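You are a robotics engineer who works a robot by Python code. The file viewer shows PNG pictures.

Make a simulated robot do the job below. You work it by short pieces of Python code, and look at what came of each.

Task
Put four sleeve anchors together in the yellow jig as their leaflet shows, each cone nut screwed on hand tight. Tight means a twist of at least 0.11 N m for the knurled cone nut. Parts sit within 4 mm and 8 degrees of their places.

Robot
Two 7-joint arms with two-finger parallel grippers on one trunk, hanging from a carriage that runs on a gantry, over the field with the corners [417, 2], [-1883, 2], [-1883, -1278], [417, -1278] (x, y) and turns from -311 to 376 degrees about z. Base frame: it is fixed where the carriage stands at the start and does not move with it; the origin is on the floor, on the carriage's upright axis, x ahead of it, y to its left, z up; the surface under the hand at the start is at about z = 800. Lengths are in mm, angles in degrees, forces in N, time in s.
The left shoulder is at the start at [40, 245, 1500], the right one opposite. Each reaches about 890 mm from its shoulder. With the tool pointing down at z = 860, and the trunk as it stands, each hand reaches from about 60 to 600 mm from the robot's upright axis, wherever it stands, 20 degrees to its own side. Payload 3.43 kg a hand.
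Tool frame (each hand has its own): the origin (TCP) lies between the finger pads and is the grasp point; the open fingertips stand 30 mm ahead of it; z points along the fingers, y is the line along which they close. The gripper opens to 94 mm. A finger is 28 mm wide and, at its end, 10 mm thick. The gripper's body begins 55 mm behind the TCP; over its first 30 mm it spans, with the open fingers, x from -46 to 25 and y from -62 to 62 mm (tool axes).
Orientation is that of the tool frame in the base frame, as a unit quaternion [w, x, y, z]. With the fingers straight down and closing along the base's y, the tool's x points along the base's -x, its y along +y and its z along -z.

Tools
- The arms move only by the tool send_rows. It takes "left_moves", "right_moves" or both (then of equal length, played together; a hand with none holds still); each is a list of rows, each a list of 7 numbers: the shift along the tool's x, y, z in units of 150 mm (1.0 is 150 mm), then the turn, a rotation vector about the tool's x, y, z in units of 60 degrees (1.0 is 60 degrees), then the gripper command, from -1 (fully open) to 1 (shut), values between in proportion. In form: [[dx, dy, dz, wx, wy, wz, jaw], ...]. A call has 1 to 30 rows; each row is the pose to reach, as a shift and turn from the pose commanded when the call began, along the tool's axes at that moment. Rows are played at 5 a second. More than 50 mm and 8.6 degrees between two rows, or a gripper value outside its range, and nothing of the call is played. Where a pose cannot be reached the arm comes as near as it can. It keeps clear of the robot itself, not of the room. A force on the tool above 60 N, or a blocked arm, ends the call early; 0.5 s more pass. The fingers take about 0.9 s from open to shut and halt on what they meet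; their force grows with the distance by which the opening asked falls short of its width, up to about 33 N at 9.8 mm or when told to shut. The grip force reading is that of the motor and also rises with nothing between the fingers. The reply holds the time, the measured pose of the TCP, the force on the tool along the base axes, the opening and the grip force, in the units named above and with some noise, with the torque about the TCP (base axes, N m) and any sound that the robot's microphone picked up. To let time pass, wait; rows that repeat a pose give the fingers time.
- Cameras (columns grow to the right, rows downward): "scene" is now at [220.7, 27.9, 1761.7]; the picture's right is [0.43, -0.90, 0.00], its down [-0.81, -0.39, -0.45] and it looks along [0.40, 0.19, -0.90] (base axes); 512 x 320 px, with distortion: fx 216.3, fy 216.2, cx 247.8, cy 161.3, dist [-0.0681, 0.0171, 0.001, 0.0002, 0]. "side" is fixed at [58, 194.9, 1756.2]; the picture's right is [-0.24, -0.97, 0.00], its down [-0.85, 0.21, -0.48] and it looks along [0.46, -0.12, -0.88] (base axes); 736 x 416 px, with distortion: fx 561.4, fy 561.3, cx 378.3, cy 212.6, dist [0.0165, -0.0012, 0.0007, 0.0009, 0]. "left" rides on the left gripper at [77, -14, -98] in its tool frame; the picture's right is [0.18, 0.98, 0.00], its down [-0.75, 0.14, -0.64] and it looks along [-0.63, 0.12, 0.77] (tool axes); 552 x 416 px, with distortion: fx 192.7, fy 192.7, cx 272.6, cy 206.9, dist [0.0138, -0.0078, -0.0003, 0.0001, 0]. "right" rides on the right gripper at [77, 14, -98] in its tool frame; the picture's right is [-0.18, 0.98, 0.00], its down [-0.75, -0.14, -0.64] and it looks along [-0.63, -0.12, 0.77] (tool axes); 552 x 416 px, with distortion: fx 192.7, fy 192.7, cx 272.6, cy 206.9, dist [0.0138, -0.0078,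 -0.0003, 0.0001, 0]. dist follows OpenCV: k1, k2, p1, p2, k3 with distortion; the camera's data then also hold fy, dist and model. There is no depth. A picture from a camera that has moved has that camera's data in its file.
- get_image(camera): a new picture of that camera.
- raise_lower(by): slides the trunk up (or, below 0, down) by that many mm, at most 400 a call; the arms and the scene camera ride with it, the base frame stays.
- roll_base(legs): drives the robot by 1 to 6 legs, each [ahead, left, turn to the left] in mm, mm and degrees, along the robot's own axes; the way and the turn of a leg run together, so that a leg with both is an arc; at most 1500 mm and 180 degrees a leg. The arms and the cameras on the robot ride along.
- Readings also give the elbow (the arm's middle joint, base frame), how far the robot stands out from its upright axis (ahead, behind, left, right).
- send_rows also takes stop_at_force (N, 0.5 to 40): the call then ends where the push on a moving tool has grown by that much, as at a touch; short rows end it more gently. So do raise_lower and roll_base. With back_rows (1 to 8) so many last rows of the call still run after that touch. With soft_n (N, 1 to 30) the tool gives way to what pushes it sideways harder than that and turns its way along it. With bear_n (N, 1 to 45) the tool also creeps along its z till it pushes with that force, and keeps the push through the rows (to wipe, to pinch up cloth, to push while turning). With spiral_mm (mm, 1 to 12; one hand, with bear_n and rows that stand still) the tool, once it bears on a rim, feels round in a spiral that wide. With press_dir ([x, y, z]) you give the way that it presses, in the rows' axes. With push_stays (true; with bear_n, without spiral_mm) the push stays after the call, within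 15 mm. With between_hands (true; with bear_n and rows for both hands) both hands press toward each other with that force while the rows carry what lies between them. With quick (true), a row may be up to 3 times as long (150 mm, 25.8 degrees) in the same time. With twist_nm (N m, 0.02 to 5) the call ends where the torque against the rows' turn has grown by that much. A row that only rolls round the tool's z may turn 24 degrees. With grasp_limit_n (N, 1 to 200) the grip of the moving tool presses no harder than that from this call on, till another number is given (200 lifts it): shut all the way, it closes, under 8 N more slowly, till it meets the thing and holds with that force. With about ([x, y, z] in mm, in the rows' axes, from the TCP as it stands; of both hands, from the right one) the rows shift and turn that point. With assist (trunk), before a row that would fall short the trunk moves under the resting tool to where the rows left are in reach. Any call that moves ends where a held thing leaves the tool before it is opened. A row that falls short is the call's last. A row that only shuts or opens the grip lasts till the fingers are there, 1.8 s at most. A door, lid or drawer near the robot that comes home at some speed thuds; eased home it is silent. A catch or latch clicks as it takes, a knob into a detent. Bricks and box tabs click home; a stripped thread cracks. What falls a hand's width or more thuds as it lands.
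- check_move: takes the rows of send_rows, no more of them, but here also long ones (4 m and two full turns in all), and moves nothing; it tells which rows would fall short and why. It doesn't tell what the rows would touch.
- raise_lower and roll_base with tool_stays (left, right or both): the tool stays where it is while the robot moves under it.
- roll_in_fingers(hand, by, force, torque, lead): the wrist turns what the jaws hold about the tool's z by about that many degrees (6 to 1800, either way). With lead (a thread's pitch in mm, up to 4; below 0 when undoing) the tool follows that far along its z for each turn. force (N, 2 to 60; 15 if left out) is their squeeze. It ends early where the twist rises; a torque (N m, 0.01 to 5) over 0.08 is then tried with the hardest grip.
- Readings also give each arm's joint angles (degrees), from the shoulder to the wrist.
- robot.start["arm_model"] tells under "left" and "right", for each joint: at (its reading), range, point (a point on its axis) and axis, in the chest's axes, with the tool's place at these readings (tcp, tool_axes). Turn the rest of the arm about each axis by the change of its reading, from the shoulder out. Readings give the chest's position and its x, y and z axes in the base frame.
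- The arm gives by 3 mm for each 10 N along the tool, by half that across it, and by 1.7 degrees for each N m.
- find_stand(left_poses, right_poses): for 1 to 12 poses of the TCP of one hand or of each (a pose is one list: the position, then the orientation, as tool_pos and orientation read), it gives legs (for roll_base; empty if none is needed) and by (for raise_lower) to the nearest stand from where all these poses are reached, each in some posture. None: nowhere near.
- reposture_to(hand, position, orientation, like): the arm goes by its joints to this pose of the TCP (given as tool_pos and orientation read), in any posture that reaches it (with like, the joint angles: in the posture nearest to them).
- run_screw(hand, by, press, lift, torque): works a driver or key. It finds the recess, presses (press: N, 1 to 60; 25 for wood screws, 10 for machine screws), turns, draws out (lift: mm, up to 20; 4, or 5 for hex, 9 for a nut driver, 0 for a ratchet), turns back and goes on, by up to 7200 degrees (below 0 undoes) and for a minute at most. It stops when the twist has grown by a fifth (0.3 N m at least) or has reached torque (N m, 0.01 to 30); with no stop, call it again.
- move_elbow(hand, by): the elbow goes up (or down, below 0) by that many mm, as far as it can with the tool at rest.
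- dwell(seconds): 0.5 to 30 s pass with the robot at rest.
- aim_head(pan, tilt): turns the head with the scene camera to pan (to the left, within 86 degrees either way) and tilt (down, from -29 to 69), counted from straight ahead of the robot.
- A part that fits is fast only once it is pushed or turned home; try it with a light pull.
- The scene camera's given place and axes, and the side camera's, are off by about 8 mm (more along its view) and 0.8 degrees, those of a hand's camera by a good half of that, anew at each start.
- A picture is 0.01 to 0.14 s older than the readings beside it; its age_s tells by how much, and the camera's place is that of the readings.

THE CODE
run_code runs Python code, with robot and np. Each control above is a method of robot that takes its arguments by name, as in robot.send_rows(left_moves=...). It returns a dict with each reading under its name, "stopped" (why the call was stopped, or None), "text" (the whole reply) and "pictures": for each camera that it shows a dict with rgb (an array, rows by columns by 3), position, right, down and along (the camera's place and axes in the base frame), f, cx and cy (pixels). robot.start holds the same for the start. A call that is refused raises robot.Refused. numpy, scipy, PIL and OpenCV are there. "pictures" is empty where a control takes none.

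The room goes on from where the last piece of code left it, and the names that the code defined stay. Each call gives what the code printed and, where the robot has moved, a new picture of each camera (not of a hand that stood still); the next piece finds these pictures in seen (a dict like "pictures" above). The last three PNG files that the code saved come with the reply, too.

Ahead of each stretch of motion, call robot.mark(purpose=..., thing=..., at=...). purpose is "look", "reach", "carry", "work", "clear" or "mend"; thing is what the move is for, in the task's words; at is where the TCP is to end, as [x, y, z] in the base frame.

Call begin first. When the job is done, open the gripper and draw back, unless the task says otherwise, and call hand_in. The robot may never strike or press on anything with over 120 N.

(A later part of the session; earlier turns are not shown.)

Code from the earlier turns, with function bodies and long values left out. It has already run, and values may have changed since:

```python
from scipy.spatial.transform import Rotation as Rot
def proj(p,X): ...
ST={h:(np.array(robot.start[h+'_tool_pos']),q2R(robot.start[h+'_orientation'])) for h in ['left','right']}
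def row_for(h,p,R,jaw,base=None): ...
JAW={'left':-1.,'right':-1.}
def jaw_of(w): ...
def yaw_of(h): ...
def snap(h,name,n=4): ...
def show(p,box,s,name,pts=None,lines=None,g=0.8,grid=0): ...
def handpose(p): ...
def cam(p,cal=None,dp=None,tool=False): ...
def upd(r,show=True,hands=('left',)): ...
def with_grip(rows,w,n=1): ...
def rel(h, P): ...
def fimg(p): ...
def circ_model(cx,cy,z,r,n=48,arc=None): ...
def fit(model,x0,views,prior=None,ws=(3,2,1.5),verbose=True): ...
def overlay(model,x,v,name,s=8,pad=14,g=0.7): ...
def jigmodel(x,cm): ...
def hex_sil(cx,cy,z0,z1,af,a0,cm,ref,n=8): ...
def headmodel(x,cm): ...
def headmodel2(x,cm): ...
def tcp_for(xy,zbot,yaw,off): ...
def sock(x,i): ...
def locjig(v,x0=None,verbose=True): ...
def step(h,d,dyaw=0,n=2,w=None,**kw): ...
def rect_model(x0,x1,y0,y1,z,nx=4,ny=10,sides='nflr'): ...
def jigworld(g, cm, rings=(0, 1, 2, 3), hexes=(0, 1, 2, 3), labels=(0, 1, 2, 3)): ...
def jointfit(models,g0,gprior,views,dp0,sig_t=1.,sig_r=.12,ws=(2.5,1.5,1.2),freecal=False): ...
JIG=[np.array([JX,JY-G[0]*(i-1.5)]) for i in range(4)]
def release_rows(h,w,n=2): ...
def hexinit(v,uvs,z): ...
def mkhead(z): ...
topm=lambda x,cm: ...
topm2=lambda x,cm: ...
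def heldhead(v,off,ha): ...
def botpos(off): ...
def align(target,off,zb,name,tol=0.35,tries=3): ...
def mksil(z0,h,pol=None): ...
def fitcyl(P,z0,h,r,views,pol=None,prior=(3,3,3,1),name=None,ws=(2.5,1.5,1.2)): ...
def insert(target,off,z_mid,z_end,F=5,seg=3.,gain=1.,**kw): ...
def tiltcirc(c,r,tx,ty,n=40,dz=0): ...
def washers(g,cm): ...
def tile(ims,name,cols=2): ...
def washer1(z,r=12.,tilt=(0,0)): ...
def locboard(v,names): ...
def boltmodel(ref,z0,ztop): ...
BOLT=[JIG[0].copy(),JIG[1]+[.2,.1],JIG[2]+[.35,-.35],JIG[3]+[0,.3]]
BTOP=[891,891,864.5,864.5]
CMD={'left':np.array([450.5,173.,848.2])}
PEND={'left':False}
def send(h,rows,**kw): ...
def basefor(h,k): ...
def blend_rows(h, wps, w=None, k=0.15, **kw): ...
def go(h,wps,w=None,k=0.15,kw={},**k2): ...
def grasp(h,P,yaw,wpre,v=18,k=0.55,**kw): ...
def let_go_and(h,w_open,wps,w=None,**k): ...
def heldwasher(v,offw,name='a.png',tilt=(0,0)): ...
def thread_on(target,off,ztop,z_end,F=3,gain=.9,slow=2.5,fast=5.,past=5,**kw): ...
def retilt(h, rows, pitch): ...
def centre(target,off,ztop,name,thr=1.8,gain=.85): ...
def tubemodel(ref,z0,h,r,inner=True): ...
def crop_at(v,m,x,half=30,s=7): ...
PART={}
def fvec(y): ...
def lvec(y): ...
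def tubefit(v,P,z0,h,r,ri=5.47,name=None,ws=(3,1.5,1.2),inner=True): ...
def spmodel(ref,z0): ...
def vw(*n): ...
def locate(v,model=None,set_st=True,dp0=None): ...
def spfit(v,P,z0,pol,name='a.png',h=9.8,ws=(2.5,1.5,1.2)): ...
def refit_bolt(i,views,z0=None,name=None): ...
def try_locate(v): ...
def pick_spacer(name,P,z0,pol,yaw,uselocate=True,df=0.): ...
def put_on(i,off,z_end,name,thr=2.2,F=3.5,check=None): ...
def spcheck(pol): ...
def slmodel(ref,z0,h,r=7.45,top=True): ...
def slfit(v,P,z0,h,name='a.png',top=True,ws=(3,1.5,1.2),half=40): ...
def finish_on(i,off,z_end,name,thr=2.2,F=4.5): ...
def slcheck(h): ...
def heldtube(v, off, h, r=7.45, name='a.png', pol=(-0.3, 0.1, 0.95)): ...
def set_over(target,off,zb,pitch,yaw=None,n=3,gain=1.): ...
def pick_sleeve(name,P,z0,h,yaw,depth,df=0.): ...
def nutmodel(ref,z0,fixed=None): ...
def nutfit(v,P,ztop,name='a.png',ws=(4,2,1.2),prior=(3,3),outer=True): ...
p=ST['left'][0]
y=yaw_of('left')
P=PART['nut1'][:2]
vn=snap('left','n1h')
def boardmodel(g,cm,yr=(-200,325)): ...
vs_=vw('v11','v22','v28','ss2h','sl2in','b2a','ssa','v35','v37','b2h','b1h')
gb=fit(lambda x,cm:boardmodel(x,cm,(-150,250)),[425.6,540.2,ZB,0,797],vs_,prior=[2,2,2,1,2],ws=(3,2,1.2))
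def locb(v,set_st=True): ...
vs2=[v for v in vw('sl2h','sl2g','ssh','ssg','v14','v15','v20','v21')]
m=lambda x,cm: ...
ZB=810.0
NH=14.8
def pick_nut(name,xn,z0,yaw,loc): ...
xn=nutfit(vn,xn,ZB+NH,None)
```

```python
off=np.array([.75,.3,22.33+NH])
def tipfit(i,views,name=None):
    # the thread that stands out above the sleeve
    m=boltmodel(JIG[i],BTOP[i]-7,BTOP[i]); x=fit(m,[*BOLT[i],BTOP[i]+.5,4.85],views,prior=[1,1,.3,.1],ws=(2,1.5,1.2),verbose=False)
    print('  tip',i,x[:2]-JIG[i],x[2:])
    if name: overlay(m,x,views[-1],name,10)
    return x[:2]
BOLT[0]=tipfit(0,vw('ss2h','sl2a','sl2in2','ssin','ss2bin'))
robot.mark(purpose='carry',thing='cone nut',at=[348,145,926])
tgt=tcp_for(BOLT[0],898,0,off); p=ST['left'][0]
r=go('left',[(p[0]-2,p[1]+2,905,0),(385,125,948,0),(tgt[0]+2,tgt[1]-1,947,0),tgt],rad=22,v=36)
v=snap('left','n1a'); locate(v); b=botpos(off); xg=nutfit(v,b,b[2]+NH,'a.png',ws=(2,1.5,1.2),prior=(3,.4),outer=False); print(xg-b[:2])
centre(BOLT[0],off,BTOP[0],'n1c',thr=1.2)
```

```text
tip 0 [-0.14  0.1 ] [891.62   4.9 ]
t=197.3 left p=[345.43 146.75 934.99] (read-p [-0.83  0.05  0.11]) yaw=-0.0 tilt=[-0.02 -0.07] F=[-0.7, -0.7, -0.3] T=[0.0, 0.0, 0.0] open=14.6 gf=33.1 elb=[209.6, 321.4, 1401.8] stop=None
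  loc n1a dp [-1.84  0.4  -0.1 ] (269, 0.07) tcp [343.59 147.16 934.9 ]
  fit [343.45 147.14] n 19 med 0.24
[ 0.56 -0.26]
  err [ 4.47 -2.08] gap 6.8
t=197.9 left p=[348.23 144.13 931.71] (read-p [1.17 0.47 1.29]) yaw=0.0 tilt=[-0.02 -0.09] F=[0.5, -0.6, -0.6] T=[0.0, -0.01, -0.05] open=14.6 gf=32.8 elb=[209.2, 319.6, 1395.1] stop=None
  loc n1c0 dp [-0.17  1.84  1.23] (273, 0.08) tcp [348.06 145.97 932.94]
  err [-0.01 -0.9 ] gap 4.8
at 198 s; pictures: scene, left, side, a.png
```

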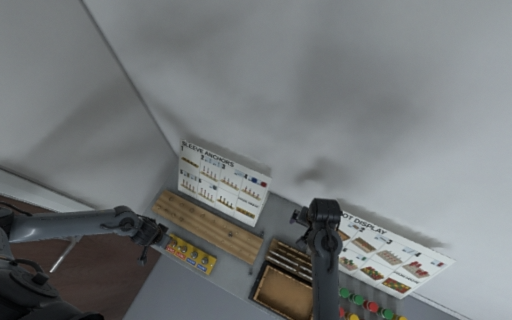

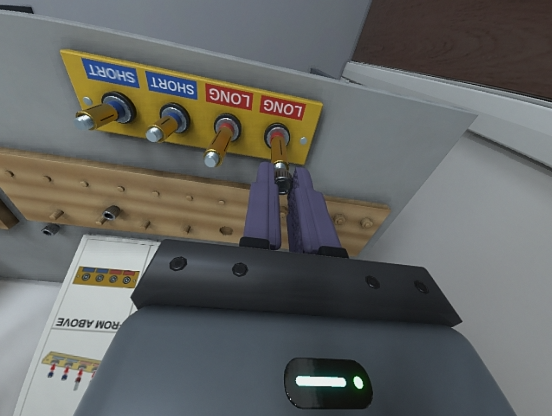

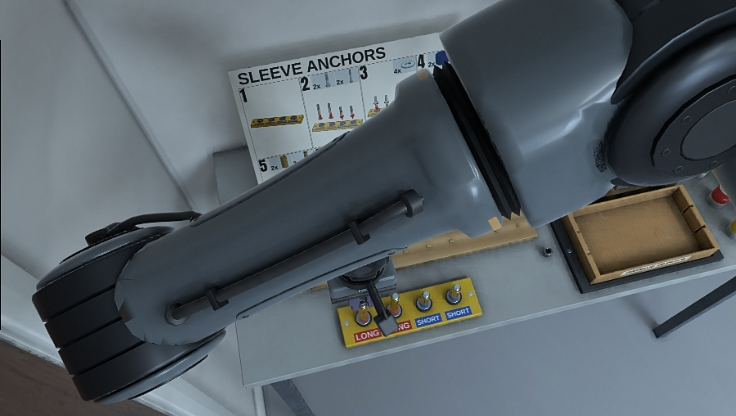

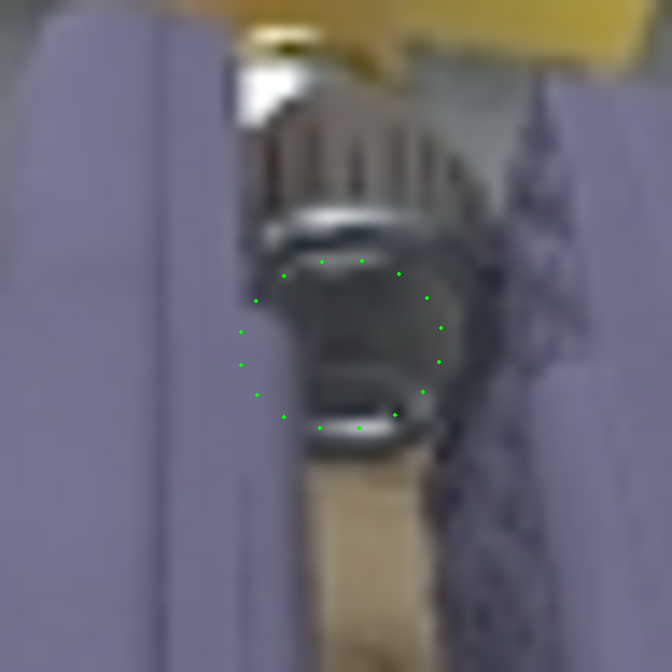

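```python
r=thread_on(BOLT[0],off,BTOP[0],884,gain=.8,F=4,slow=2.,past=10)
v=snap('left','n1on'); locate(v); print('  end',botpos(off),BOLT[0]-botpos(off)[:2]); show(v,(245,125,325,215),11,'c.png',g=.6)
```

```text
corr [-0.01 -0.72] 6
t=199.2 left p=[350.7  142.26 927.25] (read-p [-1.3   1.24  1.55]) yaw=0.1 tilt=[-0.08 -0.13] F=[0.1, -0.6, 0.5] T=[0.04, 0.0, -0.02] open=14.6 gf=32.6 elb=[212.8, 316.3, 1392.4] stop=stopped in row 4 (left hand): the force on the tool changed by as much as was asked; the commanded pose now lies on the row's line, as far along as the tool got
  loc n1on dp [-1.88  2.62  0.59] (272, 0.07) tcp [348.82 144.88 927.85]
  end [348.15 145.1  890.72] [-0.79  0.23]
at 199 s; pictures: scene, left, side, c.png
```

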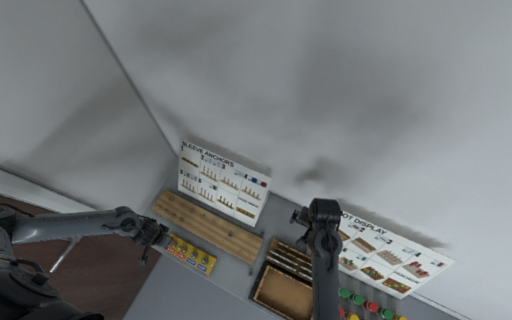

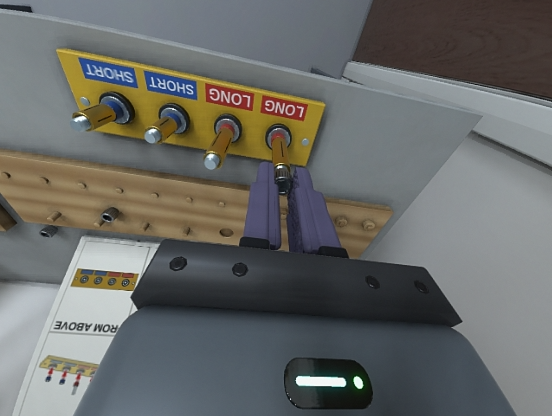

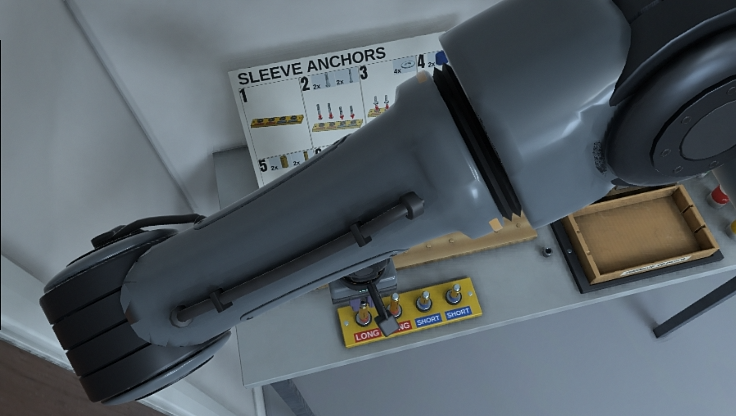

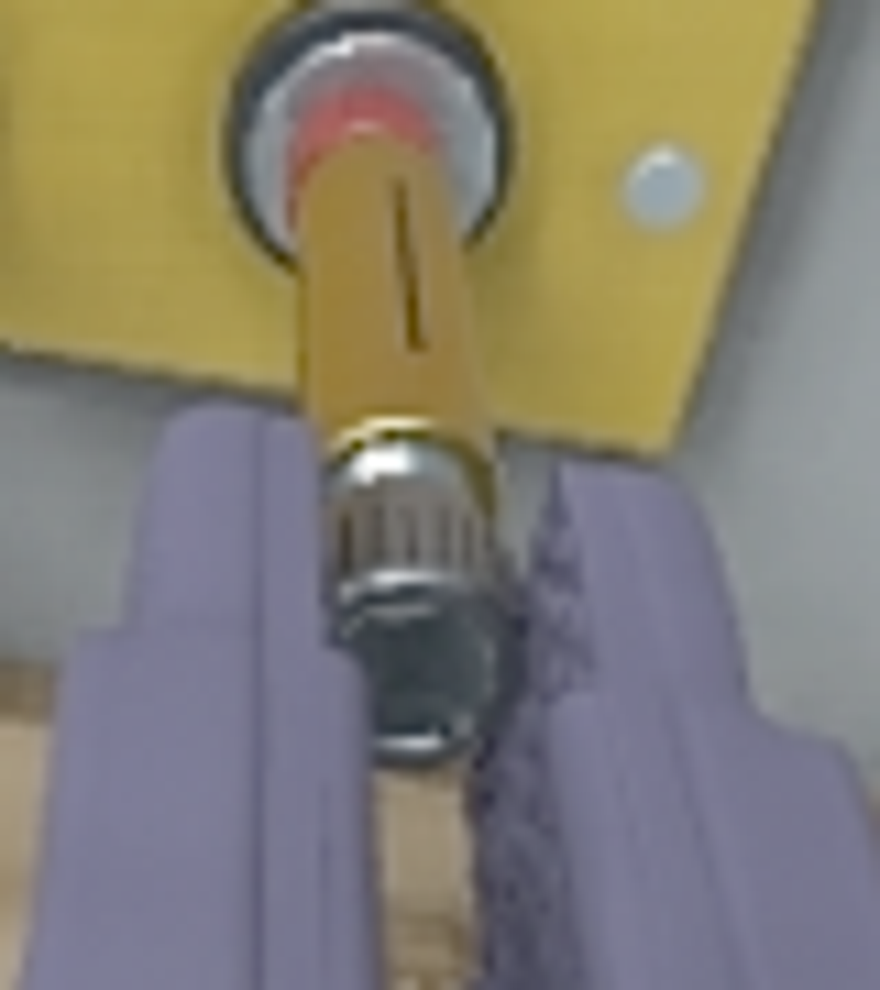

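```python
def roll(by,name,**kw):
    r=robot.roll_in_fingers(hand='left',by=by,lead=1.5,**kw); upd(r)
    print('  >>',[l for l in r['text'].split('\n') if not l.startswith(('time','left_','right_','trunk travel','robot x','stands out','chest','head pan','stops so far'))],r['left_joint angles'])
    JAW['left']=jaw_of(r['left_opening']); v=snap('left',name); try_locate(v); CMD['left']=ST['left'][0].copy(); PEND['left']=False
    return r,v
robot.mark(purpose='work',thing='cone nut',at=[348,145,921])
r,v=roll(540,'n1r1',torque=0.18)
show(v,(245,125,325,215),11,'c.png',g=.6)
```

```text
t=226.6 left p=[349.05 144.13 925.59] (read-p [-0.35 -0.03  0.71]) yaw=179.5 tilt=[-0.02 -0.16] F=[-0.5, -0.4, 0.3] T=[0.02, 0.01, 0.01] open=24.5 gf=0.0 elb=[243.9, 323.1, 1405.8] stop=None
  >> ['fingers rolled: 540.0', 'strokes: 4'] [4.7, 69.0, -70.1, 104.8, -28.2, -34.2, -81.1]
  loc n1r1 dp [ 1.8   2.24 -0.73] (236, 0.07) tcp [350.85 146.37 924.87]
at 227 s; pictures: scene, left, side, c.png
```

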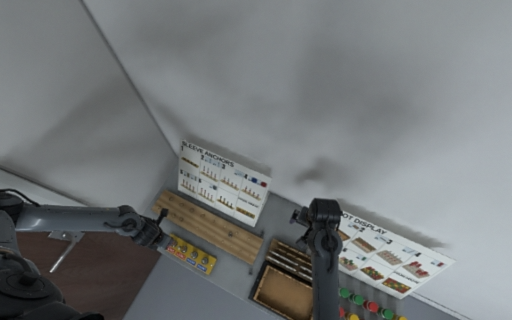

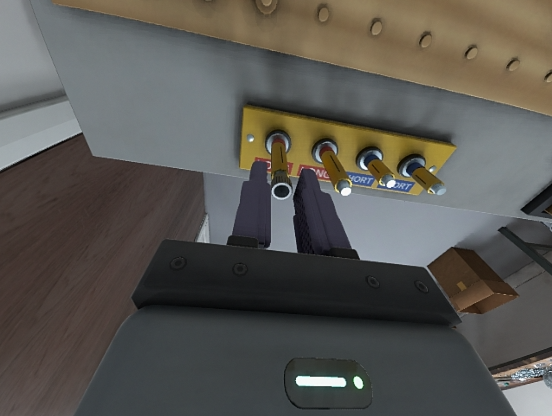

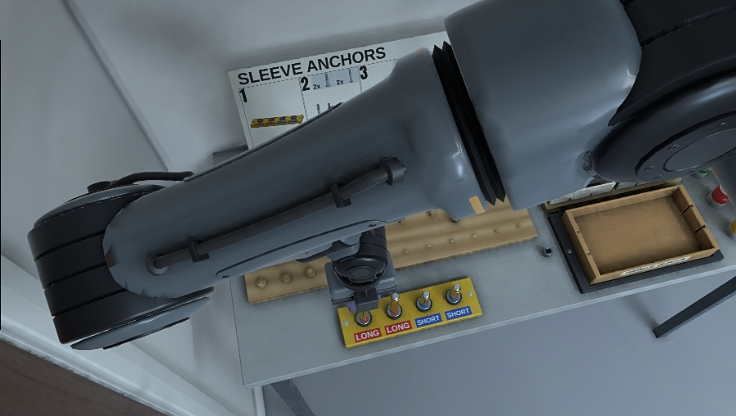

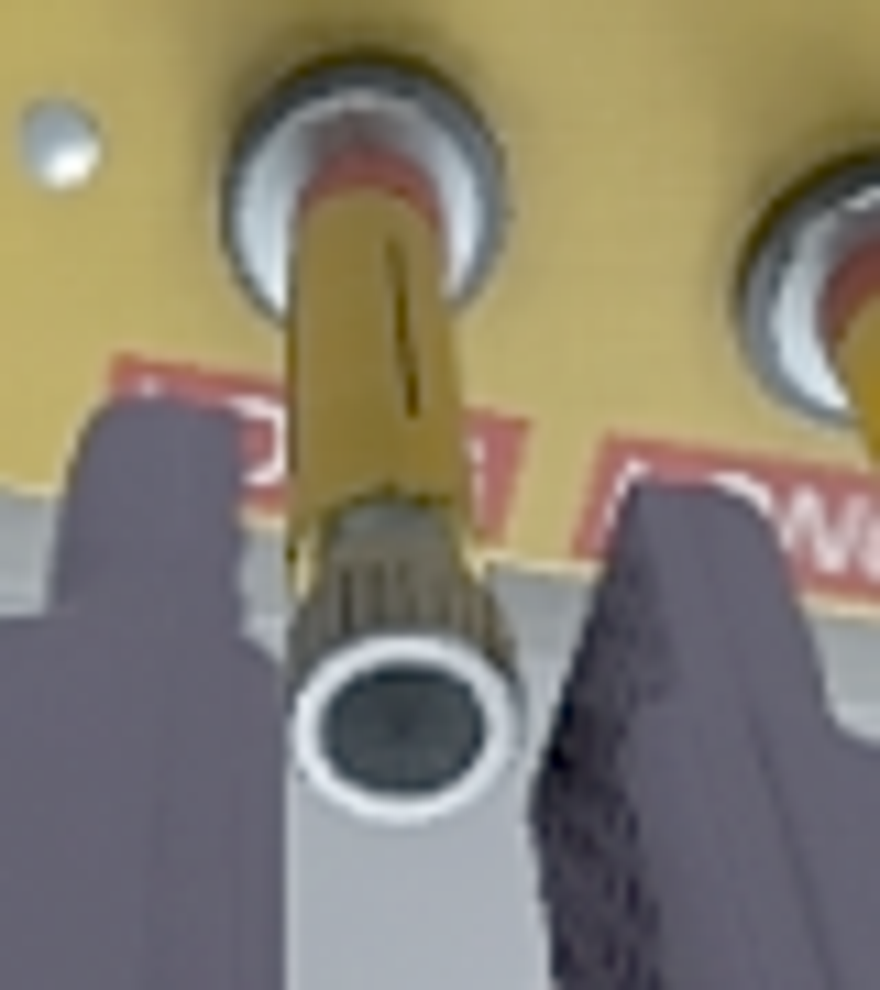

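```python
def nuttop(i,views,z0,name='a.png',sxy=.5):
    m=lambda x,cm:[(*circ_model(x[0],x[1],x[2],5.35,32),(.6,.6,.5))]
    x=fit(m,[*BOLT[i],z0],views,prior=[sxy,sxy,5],ws=(4,2,1.2),verbose=False); print('  nut',i,'top',x,'d',x[:2]-JIG[i])
    if name: crop_at(views[-1],m,x,24,14).save(name)
    return x
x=nuttop(0,[v],903); print(rel('left',x))
def sltop(i,views,z0):
    m=lambda x,cm:[(*circ_model(x[0],x[1],x[2],7.3,14,arc=(a+130,a+230)),None) for a in [np.degrees(np.arctan2(*(JIG[i]-cm['position'][:2])[::-1]))]]
    return fit(m,[*BOLT[i],z0],views,prior=[.3,.3,3],ws=(3,2,1.2))
AX=np.array([-1.35,.45,0]); print('axis',ST['left'][0]+ST['left'][1].apply(AX))
BOLT[1]=tipfit(1,vw('n1a','n1c0','n1on','n1r1')); BOLT[2]=tipfit(2,vw('n1a','n1c0','n1on','n1r1')); BOLT[3]=tipfit(3,vw('n1a','n1c0','n1on','n1r1'),'b.png')
```

```text
nut 0 top [347.5  145.31 903.77] d [0.   0.09]
[-3.39  1.07 21.09]
axis [349.49 145.93 924.86]
  tip 1 [ 0.33 -0.07] [891.2    4.87]
  tip 2 [0.01 0.33] [864.95   4.86]
  tip 3 [-0.01  0.53] [865.     4.86]
at 227 s; pictures: a.png, b.png
```

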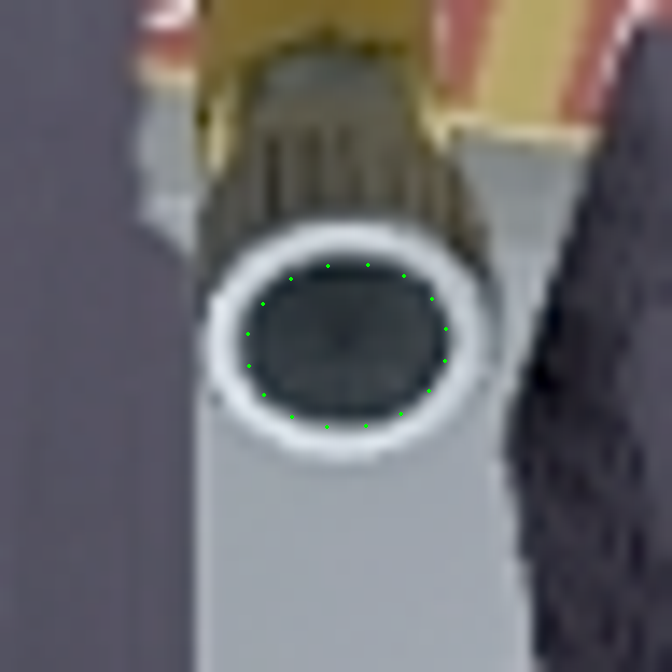

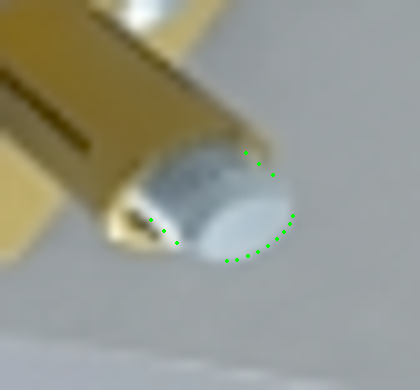

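```python
e=np.array([347.5,145.3])-(ST['left'][0]+ST['left'][1].apply(AX))[:2]
step('left',np.r_[e*.8,0.5]); v=snap('left','n1r1c',3); locate(v); print(ST['left'][0]+ST['left'][1].apply(AX))
r,v=roll(1800,'n1r2',torque=0.18)
x=nuttop(0,[v],898); print(rel('left',x)); show(v,(245,125,325,215),11,'c.png',g=.6)
```

```text
t=227.3 left p=[348.21 142.23 926.48] (read-p [-1.21  0.07  1.02]) yaw=179.6 tilt=[ 0.01 -0.23] F=[-0.2, 1.1, -0.5] T=[0.01, 0.02, 0.03] open=24.5 gf=0.0 elb=[241.1, 321.8, 1403.0] stop=None
  loc n1r1c dp [ 0.9   3.01 -0.43] (240, 0.08) tcp [349.11 145.24 926.05]
[347.76 144.8  926.04]
t=293.5 left p=[347.99 143.69 921.78] (read-p [-0.19 -0.19  1.72]) yaw=102.7 tilt=[-0.16 -0.24] F=[-0.2, -0.6, 0.0] T=[0.04, 0.02, -0.01] open=24.0 gf=0.1 elb=[247.9, 325.4, 1405.8] stop=the twist at the wrist rose to the torque asked for
  >> ['fingers rolled: 967.0', 'strokes: 7', 'stopped: the twist at the wrist rose to the torque asked for'] [8.6, 69.1, -75.6, 104.5, -26.6, -33.7, -157.0]
  loc n1r2 dp [0.38 0.71 0.74] (181, 0.16) tcp [348.37 144.4  922.52]
  nut 0 top [347.56 145.39 903.11] d [0.06 0.16]
[-1.22  0.63 19.4 ]
at 294 s; pictures: scene, left, side, a.png, c.png
```

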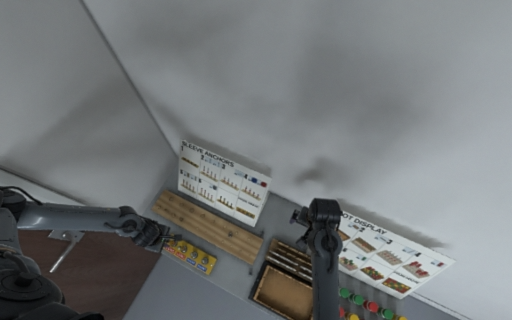

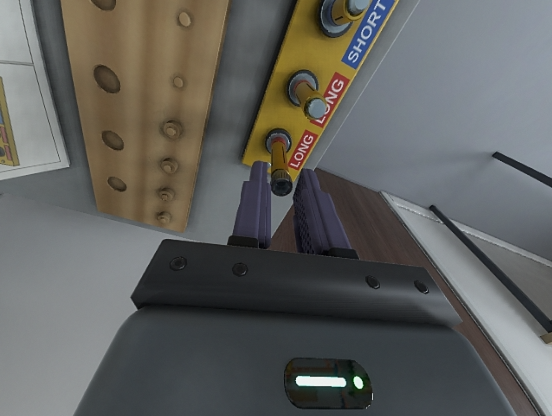

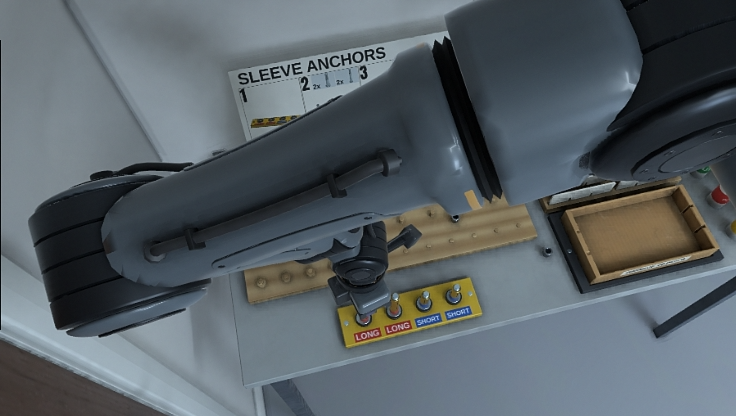

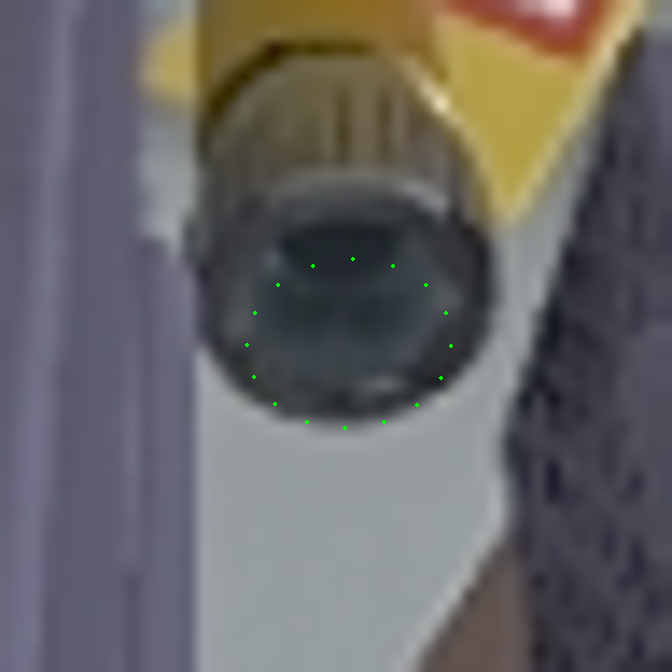

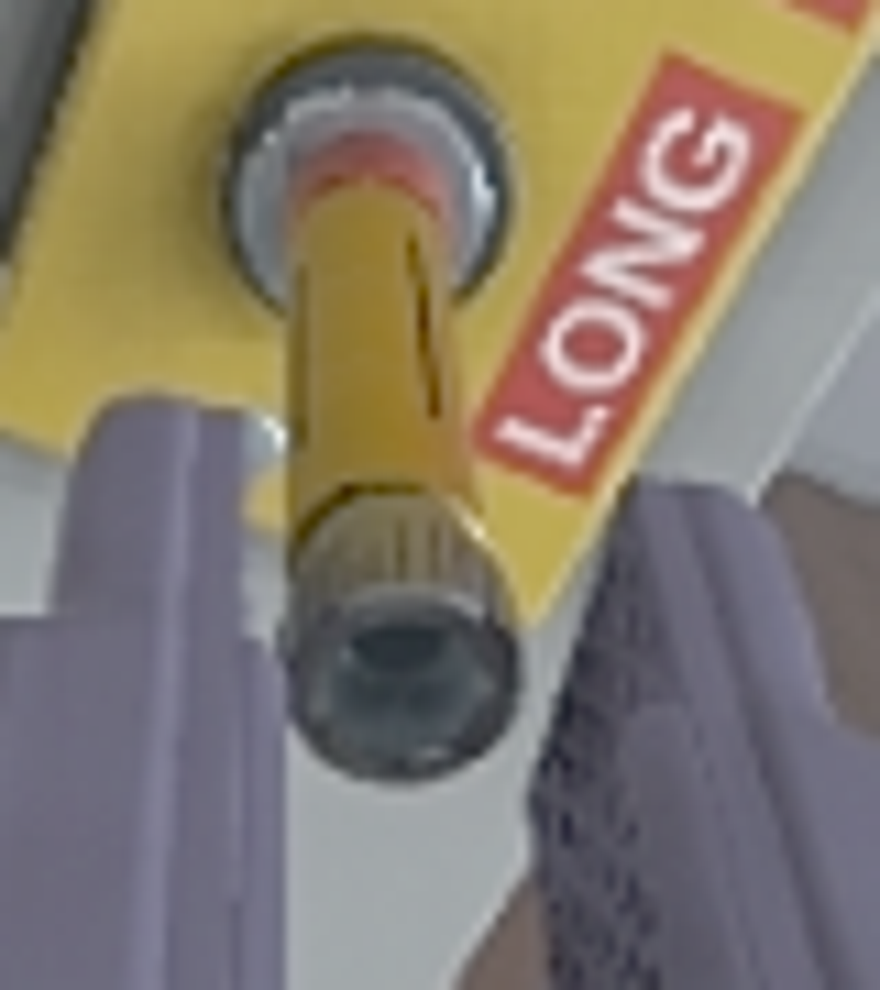

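```python
def nuttop(i,views,z0,name='a.png',sxy=.3):
    def m(x,cm):
        a=np.degrees(np.arctan2(*(JIG[i]-cm['position'][:2])[::-1]))
        return [(*circ_model(x[0],x[1],x[2]-.3,7.95,24,arc=(a-85,a+85)),None)]
    x=fit(m,[*BOLT[i],z0],views,prior=[sxy,sxy,5],ws=(2.5,1.5,1.2),verbose=False); print('  nut',i,'top',x,'d',x[:2]-JIG[i])
    if name: crop_at(views[-1],m,x,24,14).save(name)
    return x
nuttop(0,vw('n1r1'),903.5); nuttop(0,vw('n1r2'),898.5,'b.png')
p=ST['left'][0]; y=yaw_of('left'); P=np.array([390.8,-217.3])
wp=[(p[0],p[1],955,y+14),(380,-120,935,230),(P[0],P[1]+3,885,268),(P[0],P[1],853,270)]
rows=blend_rows('left',wp,27,rad=22,v=36,wmax=8.2); print(len(rows),robot.check_move(left_moves=rows)['text'])
robot.mark(purpose='reach',thing='cone nut',at=[391,-217,833])
r=send('left',rows); print(r['left_joint angles'])
def locdef(v):
    v['dp']=np.array([0,0,-1.3,-.05,0,-.04]); T,R=handpose(v); ST['left']=(T+v['dp'][:3],Rot.from_matrix(R))
vn=snap('left','n4h'); locdef(vn); xn=nutfit(vn,P,810.6,ws=(7,3,1.2),outer=False); print(ST['left'][0]-CMD['left'],rel('left',(*xn,810.6)))
```

```text
nut 0 top [347.35 145.35 900.15] d [-0.15  0.13]
  nut 0 top [347.51 145.36 899.56] d [0.01 0.14]
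23 every row is in reach
t=298.5 left p=[ 389.63 -218.24  850.39] (read-p [ 1.77 -1.66  0.61]) yaw=-89.6 tilt=[0.38 0.04] F=[0.7, 1.2, -0.4] T=[-0.02, -0.01, 0.01] open=26.3 gf=0.1 elb=[240.0, 57.6, 1215.7] stop=None
[1.2, 11.6, -60.7, 76.2, -16.2, -65.9, -13.3]
  fit [ 389.9  -212.95] n 32 med 0.13
[-1.17 -0.94 -3.91] [ 5.03  0.33 38.52]
at 299 s; pictures: scene, left, side, b.png, a.png
```

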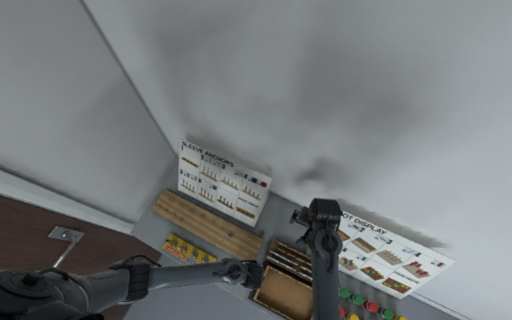

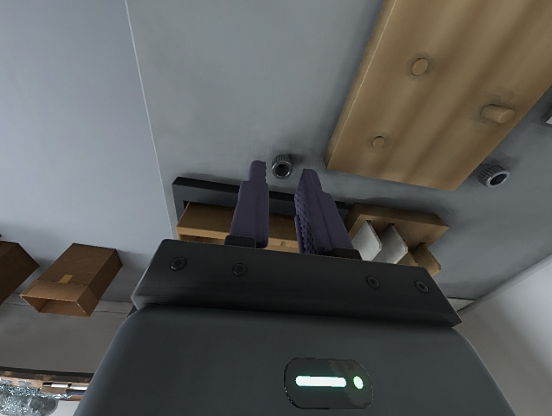

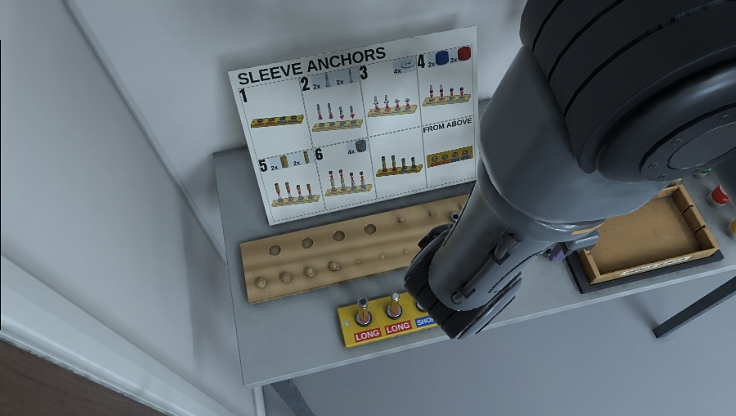

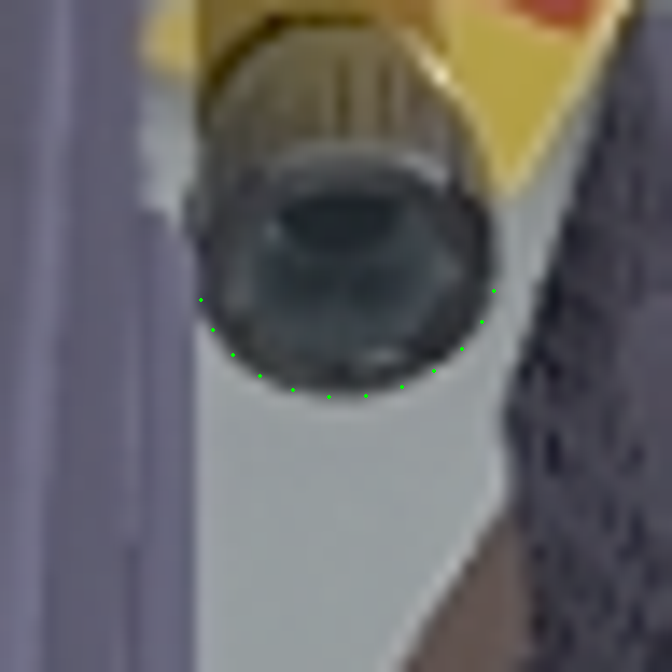

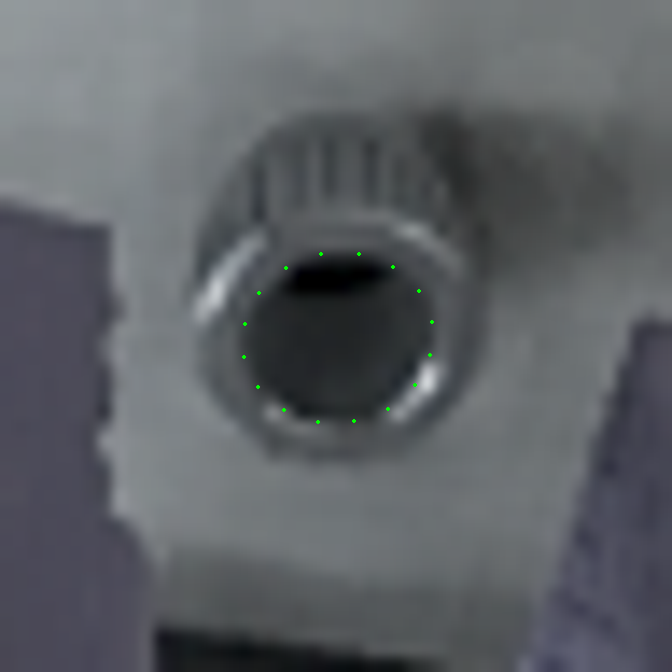

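```python
print(ST['left'][0], yaw_of('left'), CMD['left'], PEND, xn, fvec(-90), lvec(-90))
from PIL import Image
p=robot.get_image(camera='left'); print(p.keys() if isinstance(p,dict) else type(p))
Image.fromarray(vn['rgb'].astype(np.uint8)).resize((1104,832)).save('a.png')
```

```text
[ 389.63 -218.24  849.09] -89.55845772470938 [ 390.8 -217.3  853. ] {'left': np.True_} [ 389.9  -212.95] [ 0. -1.] [1. 0.]
dict_keys(['stopped', 'text', 'taken', 'pictures'])
at 299 s; pictures: a.png
```

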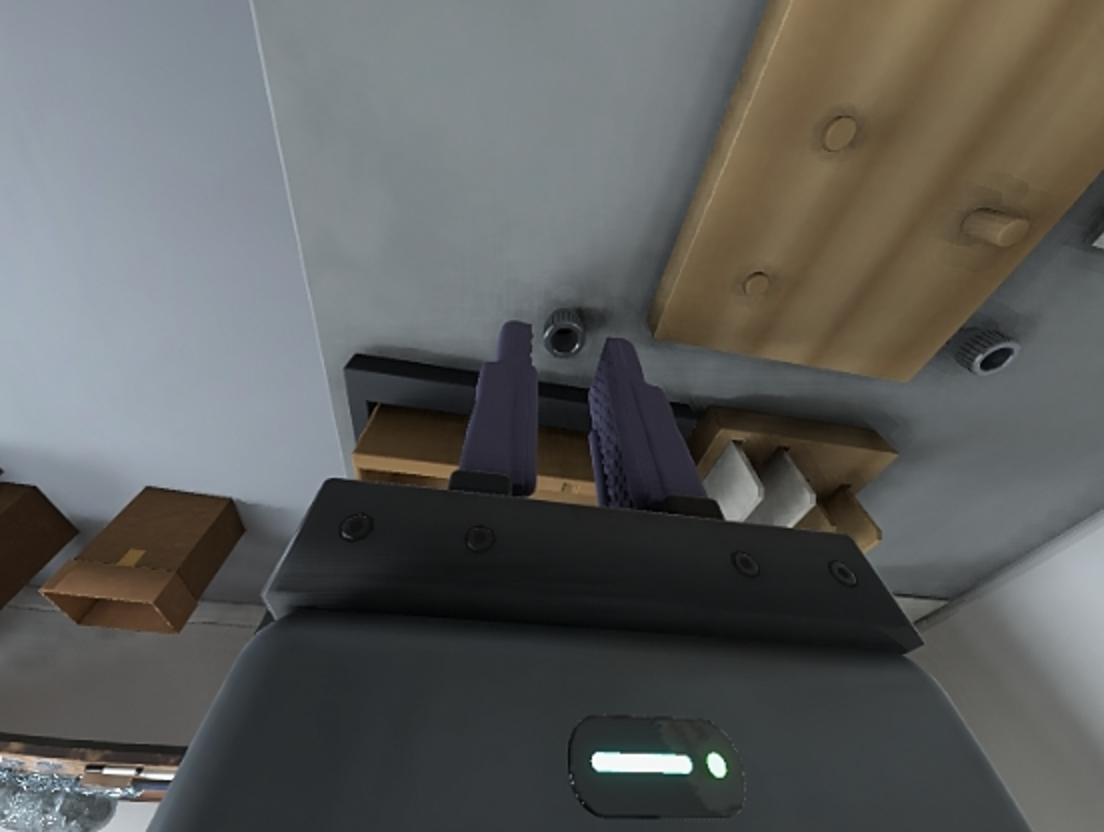

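```python
def pick_nut(name,xn,z0,yaw,loc):
    zt=z0+NH; G_=lambda xn: xn-.3*lvec(yaw)-1.2*fvec(yaw); g=G_(xn)
    send('left',blend_rows('left',[(g[0],g[1],zt+27.5,yaw)],23,k=.6,v=14))
    v=snap('left',name+'m'); loc(v); xn=nutfit(v,xn,zt,None,ws=(4,2,1.2),outer=False); print('  rel',rel('left',(*xn,zt)))
    p,R=ST['left']; g=G_(xn); d=np.r_[(g-p[:2])*.85,zt+22.5-p[2]]
    rows=[[float(x) for x in row_for('left',p+d*k/2,R,JAW['left'])] for k in (1,2)]
    r=send('left',with_grip(rows,0)); assert 12<r['left_opening']<17.5
    v=snap('left',name+'g'); loc(v); T,R=ST['left']; c=T+R.apply([-1.2,.3,T[2]-zt])
    xg=nutfit(v,c,zt,'a.png',ws=(3,2,1.2),prior=(3,.4) if abs(yaw)<45 else (.4,3),outer=False); o=rel('left',(*xg,zt)); print('  nut top in hand',o,'before closing',rel('left',(*xn,zt))); return o
robot.mark(purpose='reach',thing='cone nut',at=[390,-212,836])
ot=pick_nut('n4',xn,795.8,-90,locdef)
```

```text
t=299.7 left p=[ 390.9  -212.59  839.68] (read-p [0.6  0.39 0.22]) yaw=-90.3 tilt=[-0.18 -0.14] F=[-0.4, -0.4, 0.8] T=[-0.02, 0.01, 0.03] open=23.6 gf=0.0 elb=[241.1, 61.6, 1213.6] stop=None
  fit [ 390.97 -215.6 ] n 34 med 0.2
  rel [-2.92  0.01 27.79]
t=301.0 left p=[ 391.11 -212.87  834.08] (read-p [ 0.49 -0.83  2.42]) yaw=-90.3 tilt=[-0.17 -0.17] F=[-0.5, 0.1, -0.2] T=[0.0, 0.03, 0.03] open=14.2 gf=33.4 elb=[246.3, 55.8, 1214.8] stop=None
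  fit [ 391.54 -214.26] n 13 med 0.32
  nut top in hand [-1.32  0.38 22.18] before closing [-2.66 -0.19 22.18]
at 301 s; pictures: scene, left, side, a.png
```

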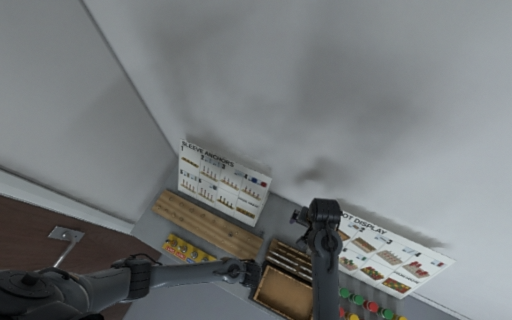

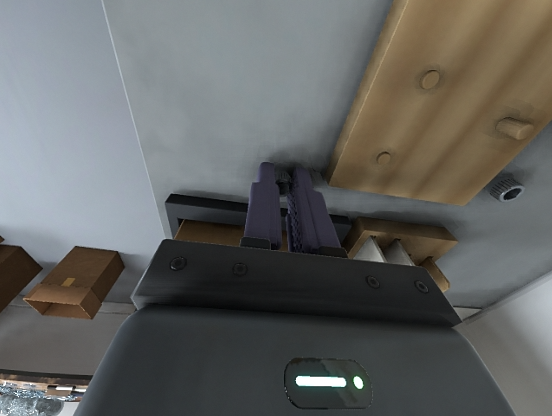

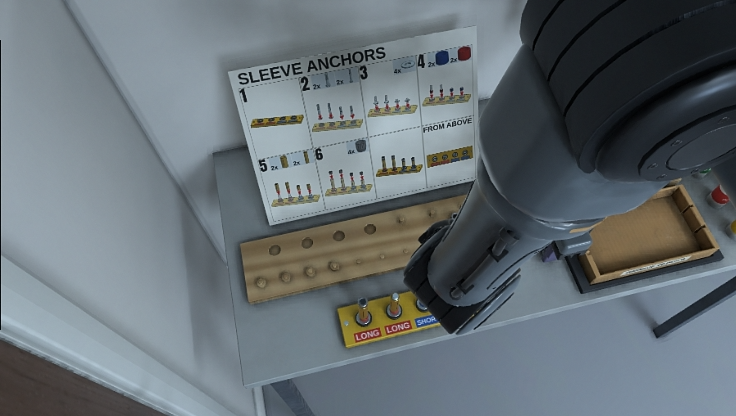

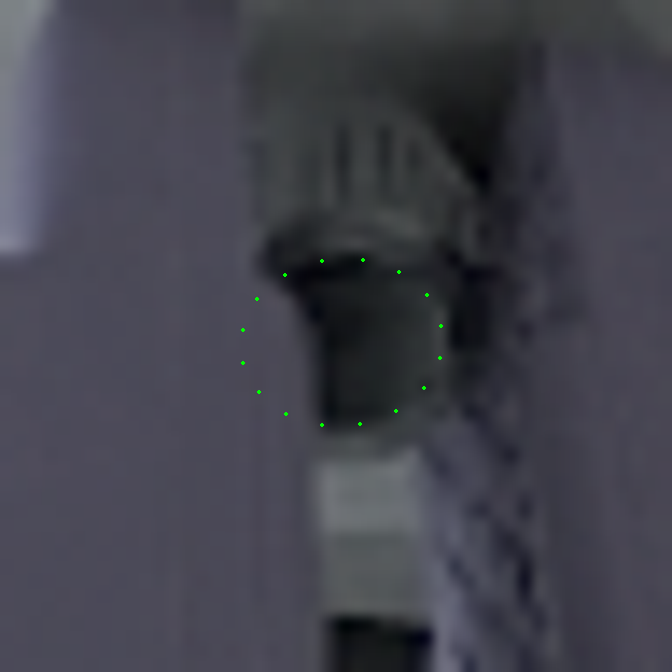

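```python
off=np.array([-1.6,0.3,ot[2]+NH]); i=3
tgt=tcp_for(BOLT[i],BTOP[i]+7,0,off); print(tgt)
robot.mark(purpose='carry',thing='cone nut',at=[float(x) for x in tgt[:3]])
p=ST['left'][0]
r=go('left',[(p[0],p[1]+2,872,-88),(tgt[0]+3,tgt[1]-30,tgt[2]+10,-8),tuple(tgt)],rad=26,v=36)
v=snap('left','n4a'); locate(v); print(botpos(off),BOLT[i], r['left_joint angles'])
show(v,(216,120,356,240),7,'a.png',pts=[proj(cam(v),np.r_[BOLT[i],BTOP[i]])] if False else None)
```

```text
[345.89 -19.4  908.48   0.  ]
t=304.3 left p=[345.84 -20.35 910.02] (read-p [ 0.66 -0.55  1.88]) yaw=0.1 tilt=[-0.02  0.43] F=[-0.4, -0.3, 0.3] T=[0.02, 0.0, 0.03] open=14.1 gf=32.8 elb=[41.5, 78.1, 1266.8] stop=None
  loc n4a dp [-0.67 -0.92 -0.68] (276, 0.07) tcp [345.17 -21.28 909.34]
[346.49 -21.02 872.34] [347.49 -19.1 ] [-37.1, 11.8, -13.3, 106.2, -3.3, -67.8, 21.0]
at 304 s; pictures: scene, left, side, a.png
```

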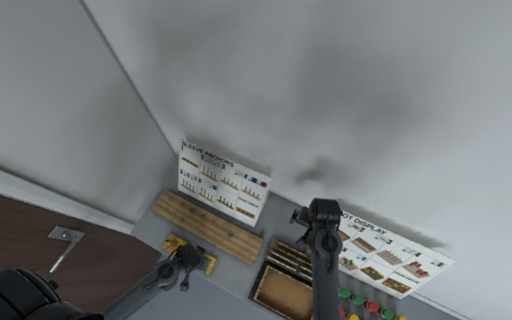

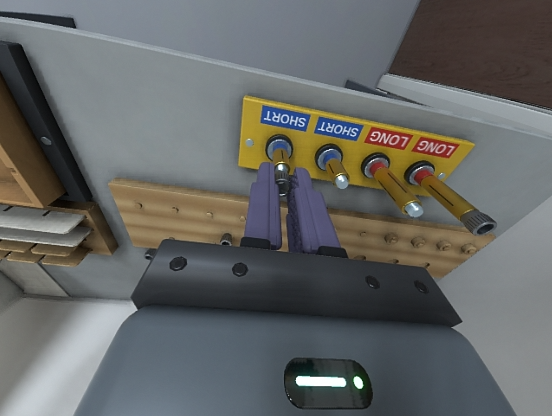

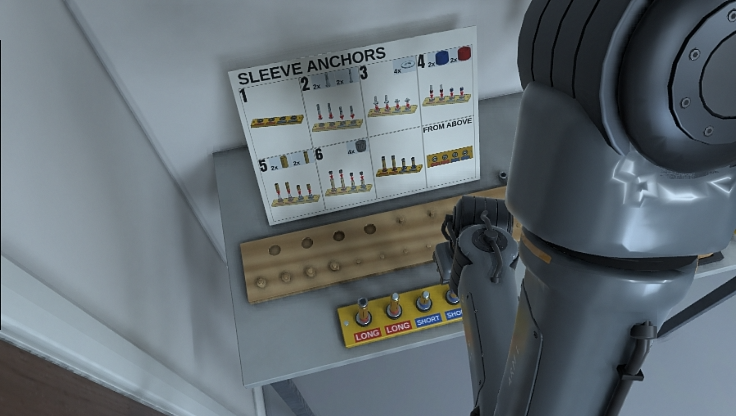

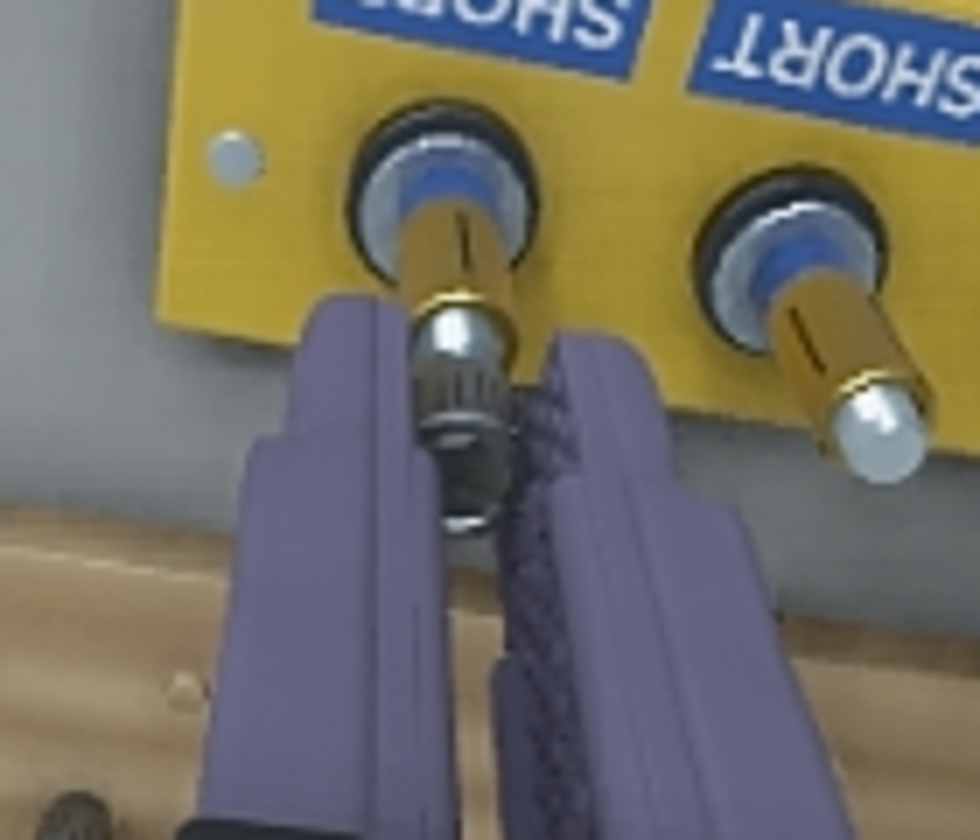

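```python
T,R=ST['left']; c=T+R.apply([-1.4,.3,22.2])
xg=nutfit(v,c,c[2],'b.png',ws=(3,2,1.2),prior=(3,.4),outer=False); o=rel('left',(*xg,c[2])); print('in hand',o)
assert abs(o[0]+1.6)<1.2
off=np.array([(o[0]-1.6)/2,.3,37.0])
centre(BOLT[i],off,BTOP[i],'n4c',thr=1.2)
r=thread_on(BOLT[i],off,BTOP[i],BTOP[i]-7,gain=.8,F=4,slow=2.,past=10)
v=snap('left','n4d'); locate(v); print(botpos(off),BOLT[i],BTOP[i])
show(v,(216,120,356,240),7,'a.png')
```

```text
fit [346.42 -21.65] n 13 med 0.19
in hand [-1.42 -0.35 22.2 ]
  err [1.1  1.93] gap 7.8
t=304.9 left p=[346.87 -17.79 904.68] (read-p [ 0.73 -1.11 -0.18]) yaw=0.0 tilt=[0.17 0.42] F=[0.6, -0.6, -0.2] T=[0.02, 0.01, 0.01] open=14.1 gf=33.2 elb=[43.7, 76.5, 1268.1] stop=None
  loc n4c0 dp [-0.64 -1.62 -0.61] (269, 0.07) tcp [346.23 -19.4  904.07]
  err [ 0.02 -0.05] gap 2.6
  corr [ 0.02 -0.04] 6
t=306.2 left p=[346.22 -18.86 902.25] (read-p [ 1.28  1.26 -0.55]) yaw=0.1 tilt=[0.12 0.44] F=[-0.3, 0.4, 1.3] T=[-0.03, -0.01, -0.01] open=14.1 gf=33.1 elb=[45.9, 77.1, 1265.1] stop=stopped in row 4 (left hand): the force on the tool changed by as much as was asked; the commanded pose now lies on the row's line, as far along as the tool got
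  loc n4d dp [ 0.16 -1.03 -0.74] (274, 0.07) tcp [346.38 -19.89 901.51]
[347.6  -19.55 864.5 ] [347.49 -19.1 ] 864.5
at 306 s; pictures: scene, left, side, b.png, a.png
```

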